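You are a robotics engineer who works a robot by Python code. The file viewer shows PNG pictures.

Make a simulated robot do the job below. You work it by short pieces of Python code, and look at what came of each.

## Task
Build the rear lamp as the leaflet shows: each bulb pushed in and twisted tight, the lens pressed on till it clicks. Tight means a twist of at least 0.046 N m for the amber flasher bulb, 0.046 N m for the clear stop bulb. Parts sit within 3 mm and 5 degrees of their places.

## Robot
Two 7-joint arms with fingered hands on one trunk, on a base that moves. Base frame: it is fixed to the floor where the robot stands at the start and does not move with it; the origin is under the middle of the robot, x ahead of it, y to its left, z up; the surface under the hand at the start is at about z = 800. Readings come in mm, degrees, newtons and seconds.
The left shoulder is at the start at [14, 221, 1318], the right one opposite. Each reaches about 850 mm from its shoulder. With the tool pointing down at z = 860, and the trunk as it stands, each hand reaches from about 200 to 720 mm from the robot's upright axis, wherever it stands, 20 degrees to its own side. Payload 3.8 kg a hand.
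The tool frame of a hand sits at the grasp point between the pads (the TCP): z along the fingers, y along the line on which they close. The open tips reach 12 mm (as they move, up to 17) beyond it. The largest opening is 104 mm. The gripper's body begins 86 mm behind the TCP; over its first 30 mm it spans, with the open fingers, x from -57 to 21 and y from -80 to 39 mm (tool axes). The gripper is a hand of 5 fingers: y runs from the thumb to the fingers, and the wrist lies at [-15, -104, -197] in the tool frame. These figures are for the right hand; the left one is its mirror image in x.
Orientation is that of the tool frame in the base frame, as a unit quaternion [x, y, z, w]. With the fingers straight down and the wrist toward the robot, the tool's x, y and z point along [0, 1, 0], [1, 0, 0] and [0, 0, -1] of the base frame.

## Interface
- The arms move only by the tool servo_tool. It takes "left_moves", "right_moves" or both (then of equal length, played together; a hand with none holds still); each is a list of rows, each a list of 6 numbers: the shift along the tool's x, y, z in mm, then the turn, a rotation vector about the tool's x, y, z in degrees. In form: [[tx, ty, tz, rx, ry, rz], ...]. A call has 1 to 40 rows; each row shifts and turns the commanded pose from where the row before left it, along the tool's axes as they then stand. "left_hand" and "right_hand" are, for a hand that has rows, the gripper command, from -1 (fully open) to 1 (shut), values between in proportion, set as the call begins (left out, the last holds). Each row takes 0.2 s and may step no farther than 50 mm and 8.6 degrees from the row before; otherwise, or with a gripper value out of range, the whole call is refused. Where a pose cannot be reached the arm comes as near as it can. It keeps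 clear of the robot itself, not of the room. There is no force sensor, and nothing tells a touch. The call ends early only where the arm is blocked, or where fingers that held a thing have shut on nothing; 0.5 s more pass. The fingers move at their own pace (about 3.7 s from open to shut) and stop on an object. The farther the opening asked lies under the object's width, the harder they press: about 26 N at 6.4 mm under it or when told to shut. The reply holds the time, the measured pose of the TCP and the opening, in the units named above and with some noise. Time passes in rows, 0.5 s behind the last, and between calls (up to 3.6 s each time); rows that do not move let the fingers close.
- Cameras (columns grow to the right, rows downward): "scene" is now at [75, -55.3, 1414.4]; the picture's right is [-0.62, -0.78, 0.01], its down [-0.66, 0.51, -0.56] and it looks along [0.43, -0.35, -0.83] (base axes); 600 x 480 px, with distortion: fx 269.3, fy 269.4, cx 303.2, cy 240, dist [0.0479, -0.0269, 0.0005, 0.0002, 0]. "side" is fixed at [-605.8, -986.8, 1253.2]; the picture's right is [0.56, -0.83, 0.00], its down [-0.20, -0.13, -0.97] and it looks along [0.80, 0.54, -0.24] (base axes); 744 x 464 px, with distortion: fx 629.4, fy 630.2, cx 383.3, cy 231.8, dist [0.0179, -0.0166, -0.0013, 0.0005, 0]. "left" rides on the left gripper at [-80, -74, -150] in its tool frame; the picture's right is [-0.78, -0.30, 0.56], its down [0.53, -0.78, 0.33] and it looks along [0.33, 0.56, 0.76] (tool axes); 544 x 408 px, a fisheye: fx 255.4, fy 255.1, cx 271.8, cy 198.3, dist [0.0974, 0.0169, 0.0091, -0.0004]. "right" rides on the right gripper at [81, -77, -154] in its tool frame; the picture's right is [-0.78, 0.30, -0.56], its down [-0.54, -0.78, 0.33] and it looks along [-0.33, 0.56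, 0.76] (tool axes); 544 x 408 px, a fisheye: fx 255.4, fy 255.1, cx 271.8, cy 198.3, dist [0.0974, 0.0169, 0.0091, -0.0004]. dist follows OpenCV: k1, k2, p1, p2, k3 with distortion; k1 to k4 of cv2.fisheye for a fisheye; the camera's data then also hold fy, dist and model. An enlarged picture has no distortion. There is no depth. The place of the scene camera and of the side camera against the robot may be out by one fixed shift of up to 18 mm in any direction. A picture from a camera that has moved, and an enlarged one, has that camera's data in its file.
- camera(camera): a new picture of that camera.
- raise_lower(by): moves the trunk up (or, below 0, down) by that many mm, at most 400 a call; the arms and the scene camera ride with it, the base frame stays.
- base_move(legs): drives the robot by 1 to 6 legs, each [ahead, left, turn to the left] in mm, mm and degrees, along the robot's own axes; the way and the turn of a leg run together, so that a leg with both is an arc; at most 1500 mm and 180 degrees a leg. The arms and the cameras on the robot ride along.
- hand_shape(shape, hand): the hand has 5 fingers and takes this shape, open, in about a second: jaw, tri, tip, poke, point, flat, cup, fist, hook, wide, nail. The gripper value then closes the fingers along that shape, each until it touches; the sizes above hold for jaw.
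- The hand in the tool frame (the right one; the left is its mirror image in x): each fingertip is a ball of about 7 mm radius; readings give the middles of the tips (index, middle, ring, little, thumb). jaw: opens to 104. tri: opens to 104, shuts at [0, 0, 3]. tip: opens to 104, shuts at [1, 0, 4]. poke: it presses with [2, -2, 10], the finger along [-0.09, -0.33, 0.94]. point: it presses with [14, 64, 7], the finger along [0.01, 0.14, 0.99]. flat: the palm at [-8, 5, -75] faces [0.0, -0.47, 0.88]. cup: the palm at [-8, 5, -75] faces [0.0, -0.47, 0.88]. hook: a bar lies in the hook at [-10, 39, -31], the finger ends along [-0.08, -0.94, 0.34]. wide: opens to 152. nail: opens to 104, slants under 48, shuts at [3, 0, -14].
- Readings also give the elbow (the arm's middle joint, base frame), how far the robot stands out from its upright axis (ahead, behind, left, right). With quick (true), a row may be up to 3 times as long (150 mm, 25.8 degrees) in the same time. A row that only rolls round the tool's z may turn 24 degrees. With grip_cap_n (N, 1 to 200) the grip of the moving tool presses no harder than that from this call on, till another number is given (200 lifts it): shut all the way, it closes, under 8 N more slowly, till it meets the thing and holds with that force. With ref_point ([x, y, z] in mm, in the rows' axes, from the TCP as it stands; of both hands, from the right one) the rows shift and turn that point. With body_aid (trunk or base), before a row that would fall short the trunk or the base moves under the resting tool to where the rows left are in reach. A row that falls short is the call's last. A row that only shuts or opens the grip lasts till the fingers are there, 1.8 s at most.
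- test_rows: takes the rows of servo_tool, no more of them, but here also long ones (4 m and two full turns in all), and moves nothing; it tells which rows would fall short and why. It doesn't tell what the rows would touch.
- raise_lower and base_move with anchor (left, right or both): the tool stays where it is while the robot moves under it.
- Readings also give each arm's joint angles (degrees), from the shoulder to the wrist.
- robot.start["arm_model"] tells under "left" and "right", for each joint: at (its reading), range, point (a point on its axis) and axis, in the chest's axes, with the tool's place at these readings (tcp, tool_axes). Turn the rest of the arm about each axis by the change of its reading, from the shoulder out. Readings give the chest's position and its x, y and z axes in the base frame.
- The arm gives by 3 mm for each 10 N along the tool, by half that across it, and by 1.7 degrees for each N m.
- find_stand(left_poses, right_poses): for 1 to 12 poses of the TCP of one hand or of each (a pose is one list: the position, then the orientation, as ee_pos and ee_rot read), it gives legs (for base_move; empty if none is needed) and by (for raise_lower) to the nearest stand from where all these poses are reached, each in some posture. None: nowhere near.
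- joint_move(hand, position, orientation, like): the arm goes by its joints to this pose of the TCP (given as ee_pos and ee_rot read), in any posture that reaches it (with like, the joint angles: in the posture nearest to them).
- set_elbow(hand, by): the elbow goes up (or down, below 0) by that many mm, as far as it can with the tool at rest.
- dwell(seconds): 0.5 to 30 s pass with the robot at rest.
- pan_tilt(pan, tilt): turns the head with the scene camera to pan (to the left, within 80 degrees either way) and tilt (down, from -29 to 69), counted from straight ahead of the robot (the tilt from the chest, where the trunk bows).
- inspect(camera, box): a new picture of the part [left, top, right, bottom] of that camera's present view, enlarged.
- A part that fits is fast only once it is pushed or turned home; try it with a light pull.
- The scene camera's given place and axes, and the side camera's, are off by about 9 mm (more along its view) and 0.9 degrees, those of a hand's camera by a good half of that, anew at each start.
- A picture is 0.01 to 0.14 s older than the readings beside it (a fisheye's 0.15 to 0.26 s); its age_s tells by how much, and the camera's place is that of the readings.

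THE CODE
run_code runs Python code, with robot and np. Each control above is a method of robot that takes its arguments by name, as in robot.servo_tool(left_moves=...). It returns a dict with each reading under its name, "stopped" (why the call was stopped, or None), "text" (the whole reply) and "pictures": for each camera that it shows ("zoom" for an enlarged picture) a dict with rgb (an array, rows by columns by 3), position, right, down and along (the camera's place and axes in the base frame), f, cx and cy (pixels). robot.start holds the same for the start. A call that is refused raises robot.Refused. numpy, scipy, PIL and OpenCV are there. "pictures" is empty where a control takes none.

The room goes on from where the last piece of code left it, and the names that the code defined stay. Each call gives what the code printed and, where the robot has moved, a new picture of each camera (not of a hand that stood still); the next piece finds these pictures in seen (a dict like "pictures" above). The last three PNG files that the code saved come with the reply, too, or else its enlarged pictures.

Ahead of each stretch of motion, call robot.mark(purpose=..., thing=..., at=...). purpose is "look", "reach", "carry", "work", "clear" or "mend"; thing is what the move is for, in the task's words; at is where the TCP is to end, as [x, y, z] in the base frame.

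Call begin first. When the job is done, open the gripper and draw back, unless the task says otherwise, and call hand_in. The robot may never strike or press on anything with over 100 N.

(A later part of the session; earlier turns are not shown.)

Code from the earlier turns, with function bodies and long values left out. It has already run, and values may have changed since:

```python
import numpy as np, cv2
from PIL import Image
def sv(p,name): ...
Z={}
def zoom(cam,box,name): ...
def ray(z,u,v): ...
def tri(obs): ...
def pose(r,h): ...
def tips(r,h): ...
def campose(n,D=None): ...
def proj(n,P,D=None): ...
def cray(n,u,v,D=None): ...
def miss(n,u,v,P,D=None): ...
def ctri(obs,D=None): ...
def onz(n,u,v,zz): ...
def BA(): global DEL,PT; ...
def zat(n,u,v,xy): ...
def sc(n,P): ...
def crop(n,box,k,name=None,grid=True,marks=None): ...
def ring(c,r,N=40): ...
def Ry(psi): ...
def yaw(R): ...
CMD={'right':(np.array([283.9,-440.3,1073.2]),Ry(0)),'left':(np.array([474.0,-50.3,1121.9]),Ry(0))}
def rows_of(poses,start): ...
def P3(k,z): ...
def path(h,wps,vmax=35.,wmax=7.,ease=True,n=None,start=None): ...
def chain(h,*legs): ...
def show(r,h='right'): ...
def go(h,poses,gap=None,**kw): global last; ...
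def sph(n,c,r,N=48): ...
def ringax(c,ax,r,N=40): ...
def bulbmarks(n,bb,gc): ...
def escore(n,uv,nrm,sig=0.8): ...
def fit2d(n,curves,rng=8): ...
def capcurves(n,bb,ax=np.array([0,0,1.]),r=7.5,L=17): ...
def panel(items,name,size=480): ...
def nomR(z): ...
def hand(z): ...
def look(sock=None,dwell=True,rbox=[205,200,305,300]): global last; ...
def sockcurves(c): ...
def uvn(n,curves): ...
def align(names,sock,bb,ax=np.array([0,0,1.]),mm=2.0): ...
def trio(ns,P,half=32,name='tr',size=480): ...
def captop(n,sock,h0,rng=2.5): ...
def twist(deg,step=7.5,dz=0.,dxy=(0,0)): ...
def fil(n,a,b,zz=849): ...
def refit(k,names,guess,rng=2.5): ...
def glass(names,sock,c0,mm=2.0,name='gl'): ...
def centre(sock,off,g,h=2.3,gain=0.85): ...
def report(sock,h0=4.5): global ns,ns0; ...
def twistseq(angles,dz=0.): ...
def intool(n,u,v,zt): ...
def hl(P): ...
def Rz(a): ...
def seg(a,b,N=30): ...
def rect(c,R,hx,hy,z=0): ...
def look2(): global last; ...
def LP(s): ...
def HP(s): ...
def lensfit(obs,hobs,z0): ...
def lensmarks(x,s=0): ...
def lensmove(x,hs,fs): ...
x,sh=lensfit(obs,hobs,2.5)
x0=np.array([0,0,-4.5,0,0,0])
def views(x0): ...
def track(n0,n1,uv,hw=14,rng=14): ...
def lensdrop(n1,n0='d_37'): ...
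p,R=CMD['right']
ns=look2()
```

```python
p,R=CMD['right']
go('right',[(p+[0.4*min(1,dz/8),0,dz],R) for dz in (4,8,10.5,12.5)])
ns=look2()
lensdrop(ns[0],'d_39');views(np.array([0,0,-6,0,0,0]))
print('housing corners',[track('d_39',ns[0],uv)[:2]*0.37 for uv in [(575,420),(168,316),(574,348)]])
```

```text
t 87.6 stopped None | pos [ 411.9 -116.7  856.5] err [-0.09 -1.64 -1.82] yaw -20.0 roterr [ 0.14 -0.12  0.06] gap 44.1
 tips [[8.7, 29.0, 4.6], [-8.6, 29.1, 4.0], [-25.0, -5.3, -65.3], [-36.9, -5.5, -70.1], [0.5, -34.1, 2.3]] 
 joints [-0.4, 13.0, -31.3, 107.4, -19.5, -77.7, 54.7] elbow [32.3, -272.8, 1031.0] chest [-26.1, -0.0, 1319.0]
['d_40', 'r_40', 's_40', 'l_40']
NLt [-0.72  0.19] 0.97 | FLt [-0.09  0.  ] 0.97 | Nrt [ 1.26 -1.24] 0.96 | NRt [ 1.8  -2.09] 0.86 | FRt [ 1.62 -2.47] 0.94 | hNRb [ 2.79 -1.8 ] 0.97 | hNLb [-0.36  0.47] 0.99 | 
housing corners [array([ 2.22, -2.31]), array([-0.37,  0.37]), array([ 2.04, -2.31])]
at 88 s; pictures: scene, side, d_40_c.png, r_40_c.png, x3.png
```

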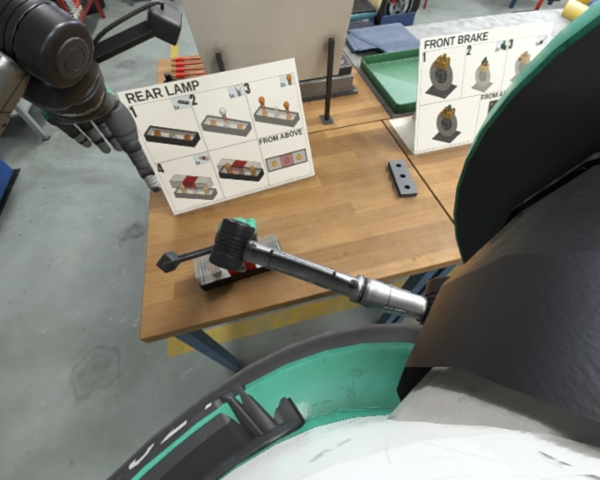

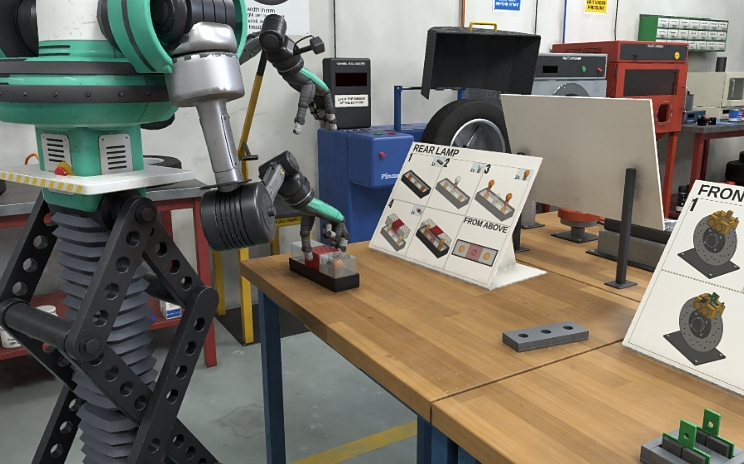

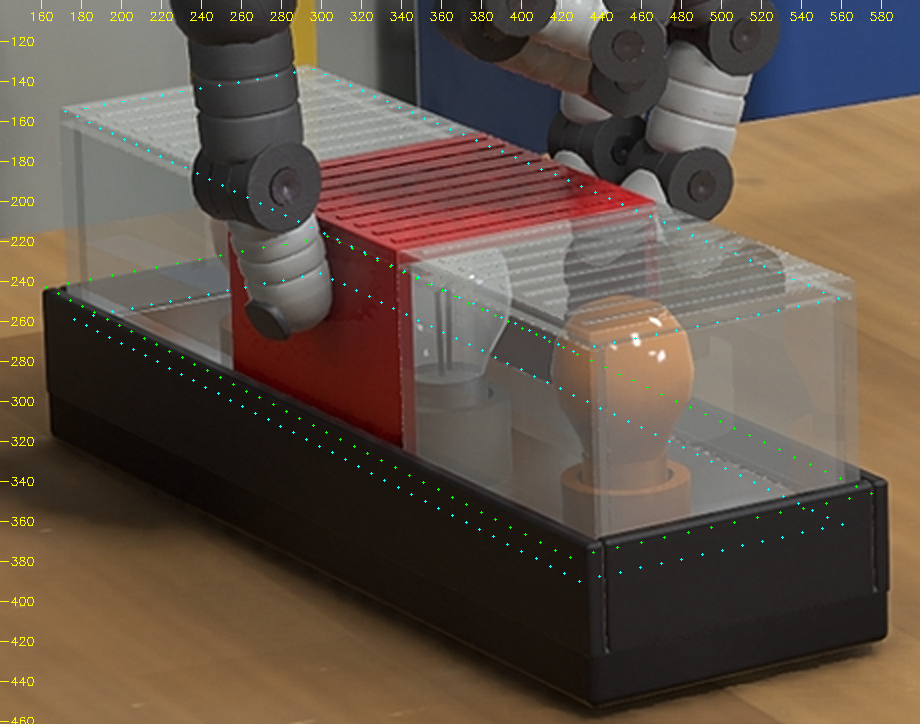

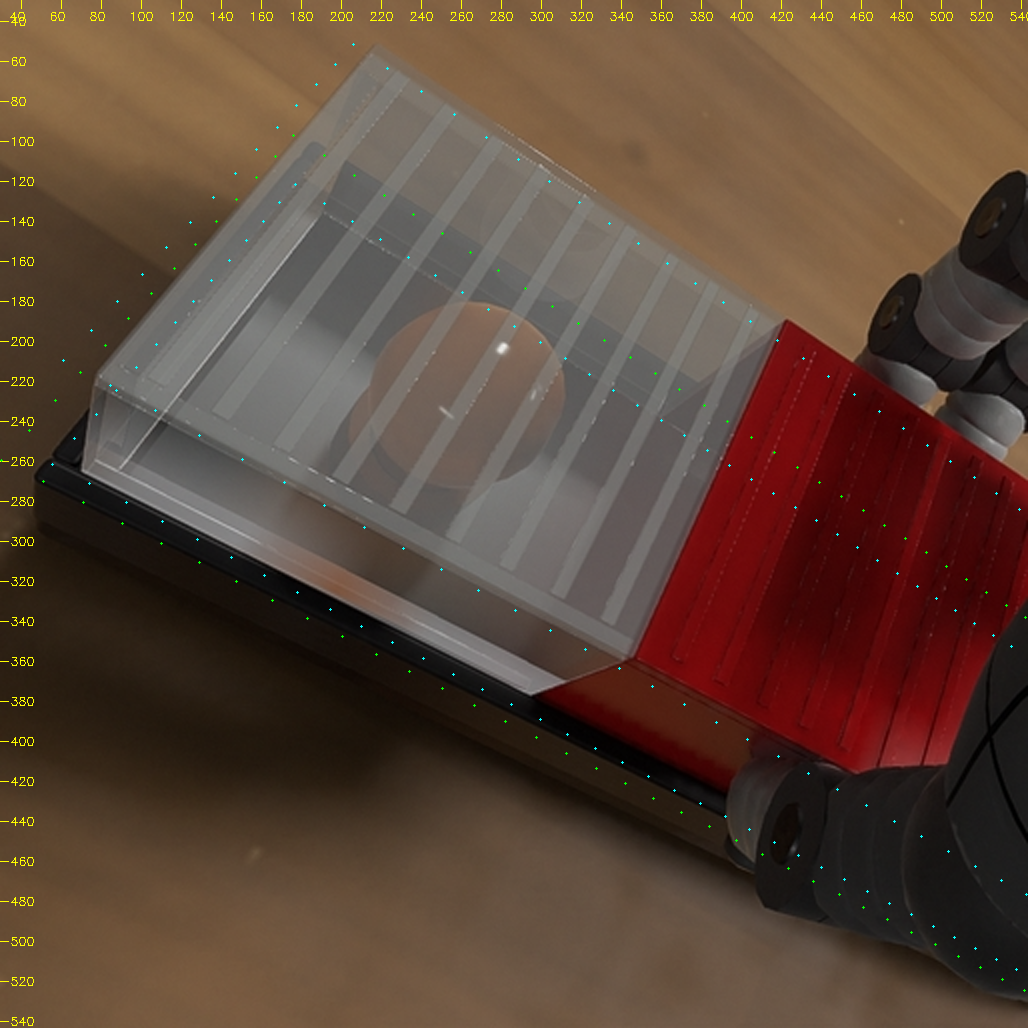

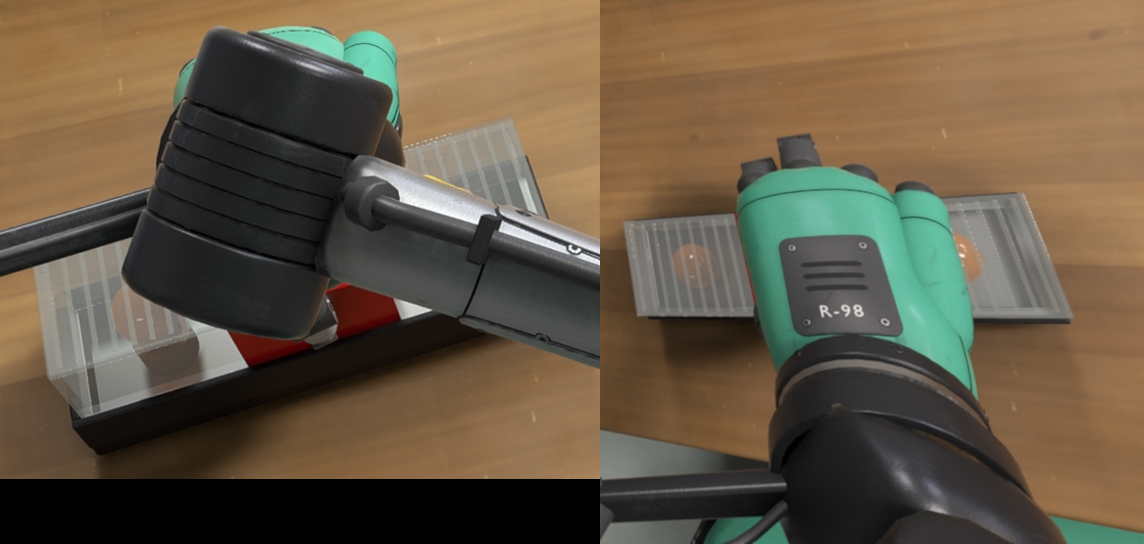

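```python
p,R=CMD['right']
go('right',[(p+[0,0,-2.5],R),(p+[0,0,-4.5],R)])
p,R=CMD['right'];end=np.array([345,-330,985.])
robot.mark(purpose="clear",thing="lens",at=[float(a) for a in end])
go('right',[(p,R)],gap=74)
if last['right_finger_gap']>66:
    ps=[(p+[0,0,dz],R) for dz in (6,20,38)]
    ps+=path('right',[(p+[-10,-40,58],R),(end+[4,14,-6],R)],vmax=38,start=ps[-1],ease=False)+[(end,R)]
    go('right',ps)
    ns=look2()
    sv(Z[ns[0]],'x1.png');sv(Z[ns[2]],'x2.png');sv(Z[ns[3]],'x3.png')
```

```text
t 88.8 stopped None | pos [ 412.3 -116.1  856. ] err [ 0.31 -1.04  2.18] yaw -20.1 roterr [ 0.18 -0.38 -0.01] gap 44.1
 tips [[8.7, 29.0, 4.6], [-8.6, 29.1, 4.0], [-25.0, -5.3, -65.3], [-36.9, -5.5, -70.1], [0.5, -34.1, 2.3]] 
 joints [-0.4, 12.9, -31.3, 107.1, -19.6, -77.3, 54.8] elbow [33.5, -268.6, 1027.7] chest [-26.5, 0.2, 1319.2]
t 90.5 stopped None | pos [ 412.2 -116.3  852.6] err [ 0.21 -1.24 -1.22] yaw -20.1 roterr [ 0.11 -0.28 -0.01] gap 72.9
 tips [[9.3, 44.3, 3.9], [-8.7, 44.2, 4.4], [-24.2, -7.0, -56.2], [-36.1, -9.4, -63.8], [-1.0, -45.2, 3.2]] 
 joints [-0.4, 12.9, -31.4, 106.8, -19.7, -77.1, 54.9] elbow [33.5, -268.6, 1027.7] chest [-26.1, 0.3, 1319.1]
t 93.2 stopped None | pos [ 344.4 -329.7  984.3] err [-0.6  0.3 -0.7] yaw -20.0 roterr [ 0.3  -0.15  0.15] gap 72.9
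 tips [[9.3, 44.3, 3.9], [-8.7, 44.2, 4.4], [-24.0, -6.6, -55.0], [-35.1, -7.7, -61.8], [-1.0, -45.2, 3.2]] 
 joints [-25.4, 34.8, 12.8, 138.4, 16.6, -80.5, 36.8] elbow [-63.6, -393.6, 1093.8] chest [-25.7, 0.3, 1316.8]
['d_41', 'r_41', 's_41', 'l_41']
at 94 s; pictures: scene, right, side, x1.png, x2.png, x3.png
```

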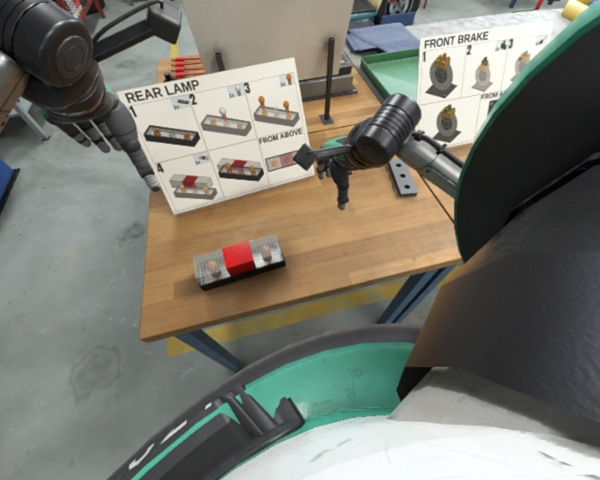

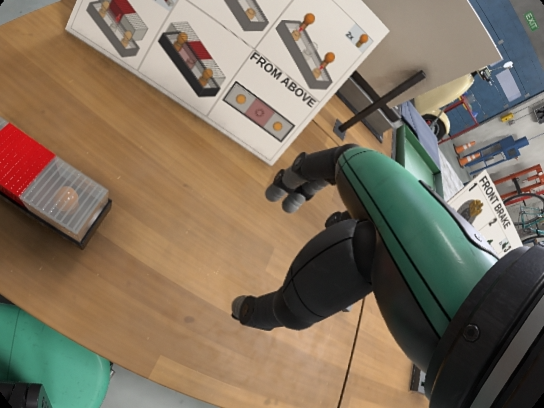

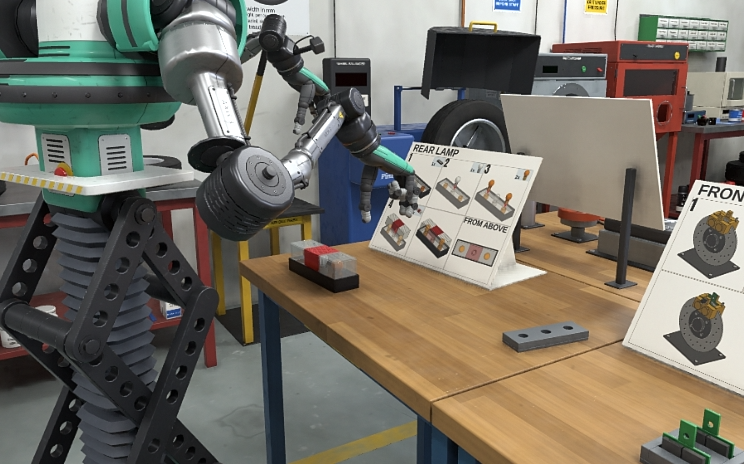

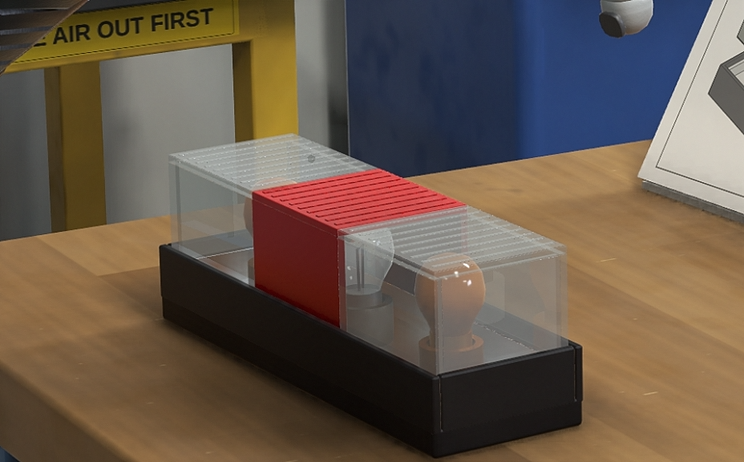

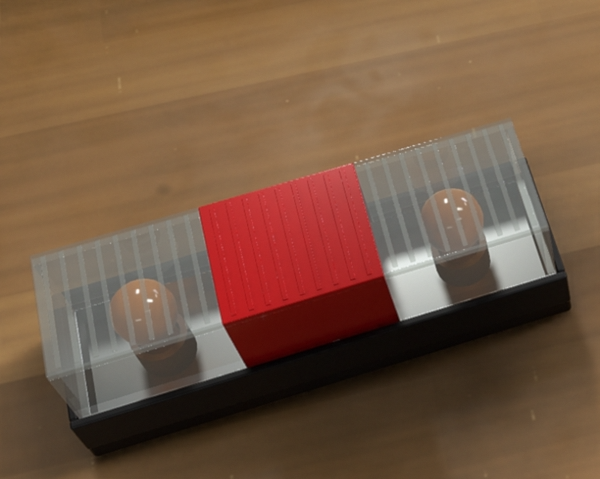

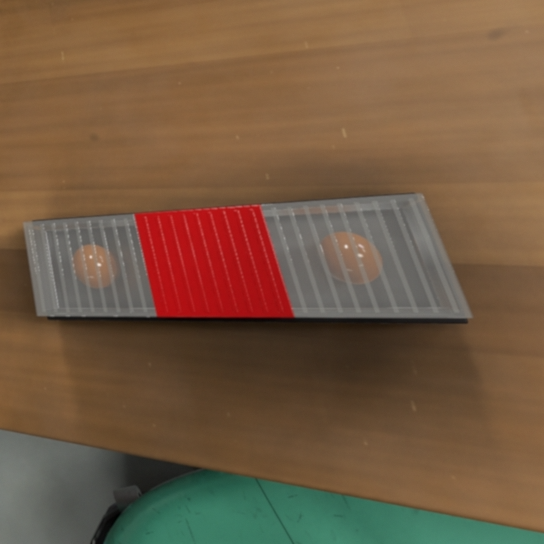

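```python
L={k:ctri(o) for k,o in {'NL':[('d_41',168,154),('s_41',47,378),('l_41',37,316)],'FL':[('d_41',296,133),('s_41',31,258),('l_41',23,221)],'FR':[('d_41',566,245),('s_41',513,122),('l_41',424,194)],'NR':[('d_41',435,270),('l_41',472,318)]}.items()}
Hh={k:ctri(o) for k,o in {'NL':[('d_41',159,245),('s_41',70,426),('l_41',48,320)],'NR':[('d_41',433,378),('s_41',567,278),('l_41',468,323)],'FR':[('d_41',582,345),('s_41',527,157)]}.items()}
print(L);print(Hh)
d=Hh['NL'][0]-Hh['NR'][0];e=L['NL'][0]+L['FL'][0]-L['NR'][0]-L['FR'][0]
print('housing',(Hh['NL'][0]+Hh['FR'][0])/2,np.degrees(np.arctan2(d[1],d[0])),'lens',np.mean([v[0] for v in L.values()],0),np.degrees(np.arctan2(e[1],e[0])))
```

```text
{'NL': (array([417.28, -14.56, 866.1 ]), [0.4, 0.4, 0.8]), 'FL': (array([468.91, -33.04, 865.27]), [0.7, 1.1, 0.7]), 'FR': (array([ 403.02, -213.91,  865.83]), [0.6, 1.2, 1.0]), 'NR': (array([ 353.55, -195.37,  866.77]), [0.2, 0.2])}
{'NL': (array([415.44,  -9.96, 830.15]), [0.6, 0.8, 0.8]), 'NR': (array([ 348.34, -197.64,  829.63]), [0.4, 0.6, 0.8]), 'FR': (array([ 405.32, -218.51,  830.06]), [0.1, 0.1])}
housing [ 410.38 -114.23  830.1 ] 70.32799320622867 lens [ 410.69 -114.22  865.99] 70.28100387520827
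at 94 s; pictures: none, as the robot has not moved
```

Request:
hand_in()

```text
Handed in.
```

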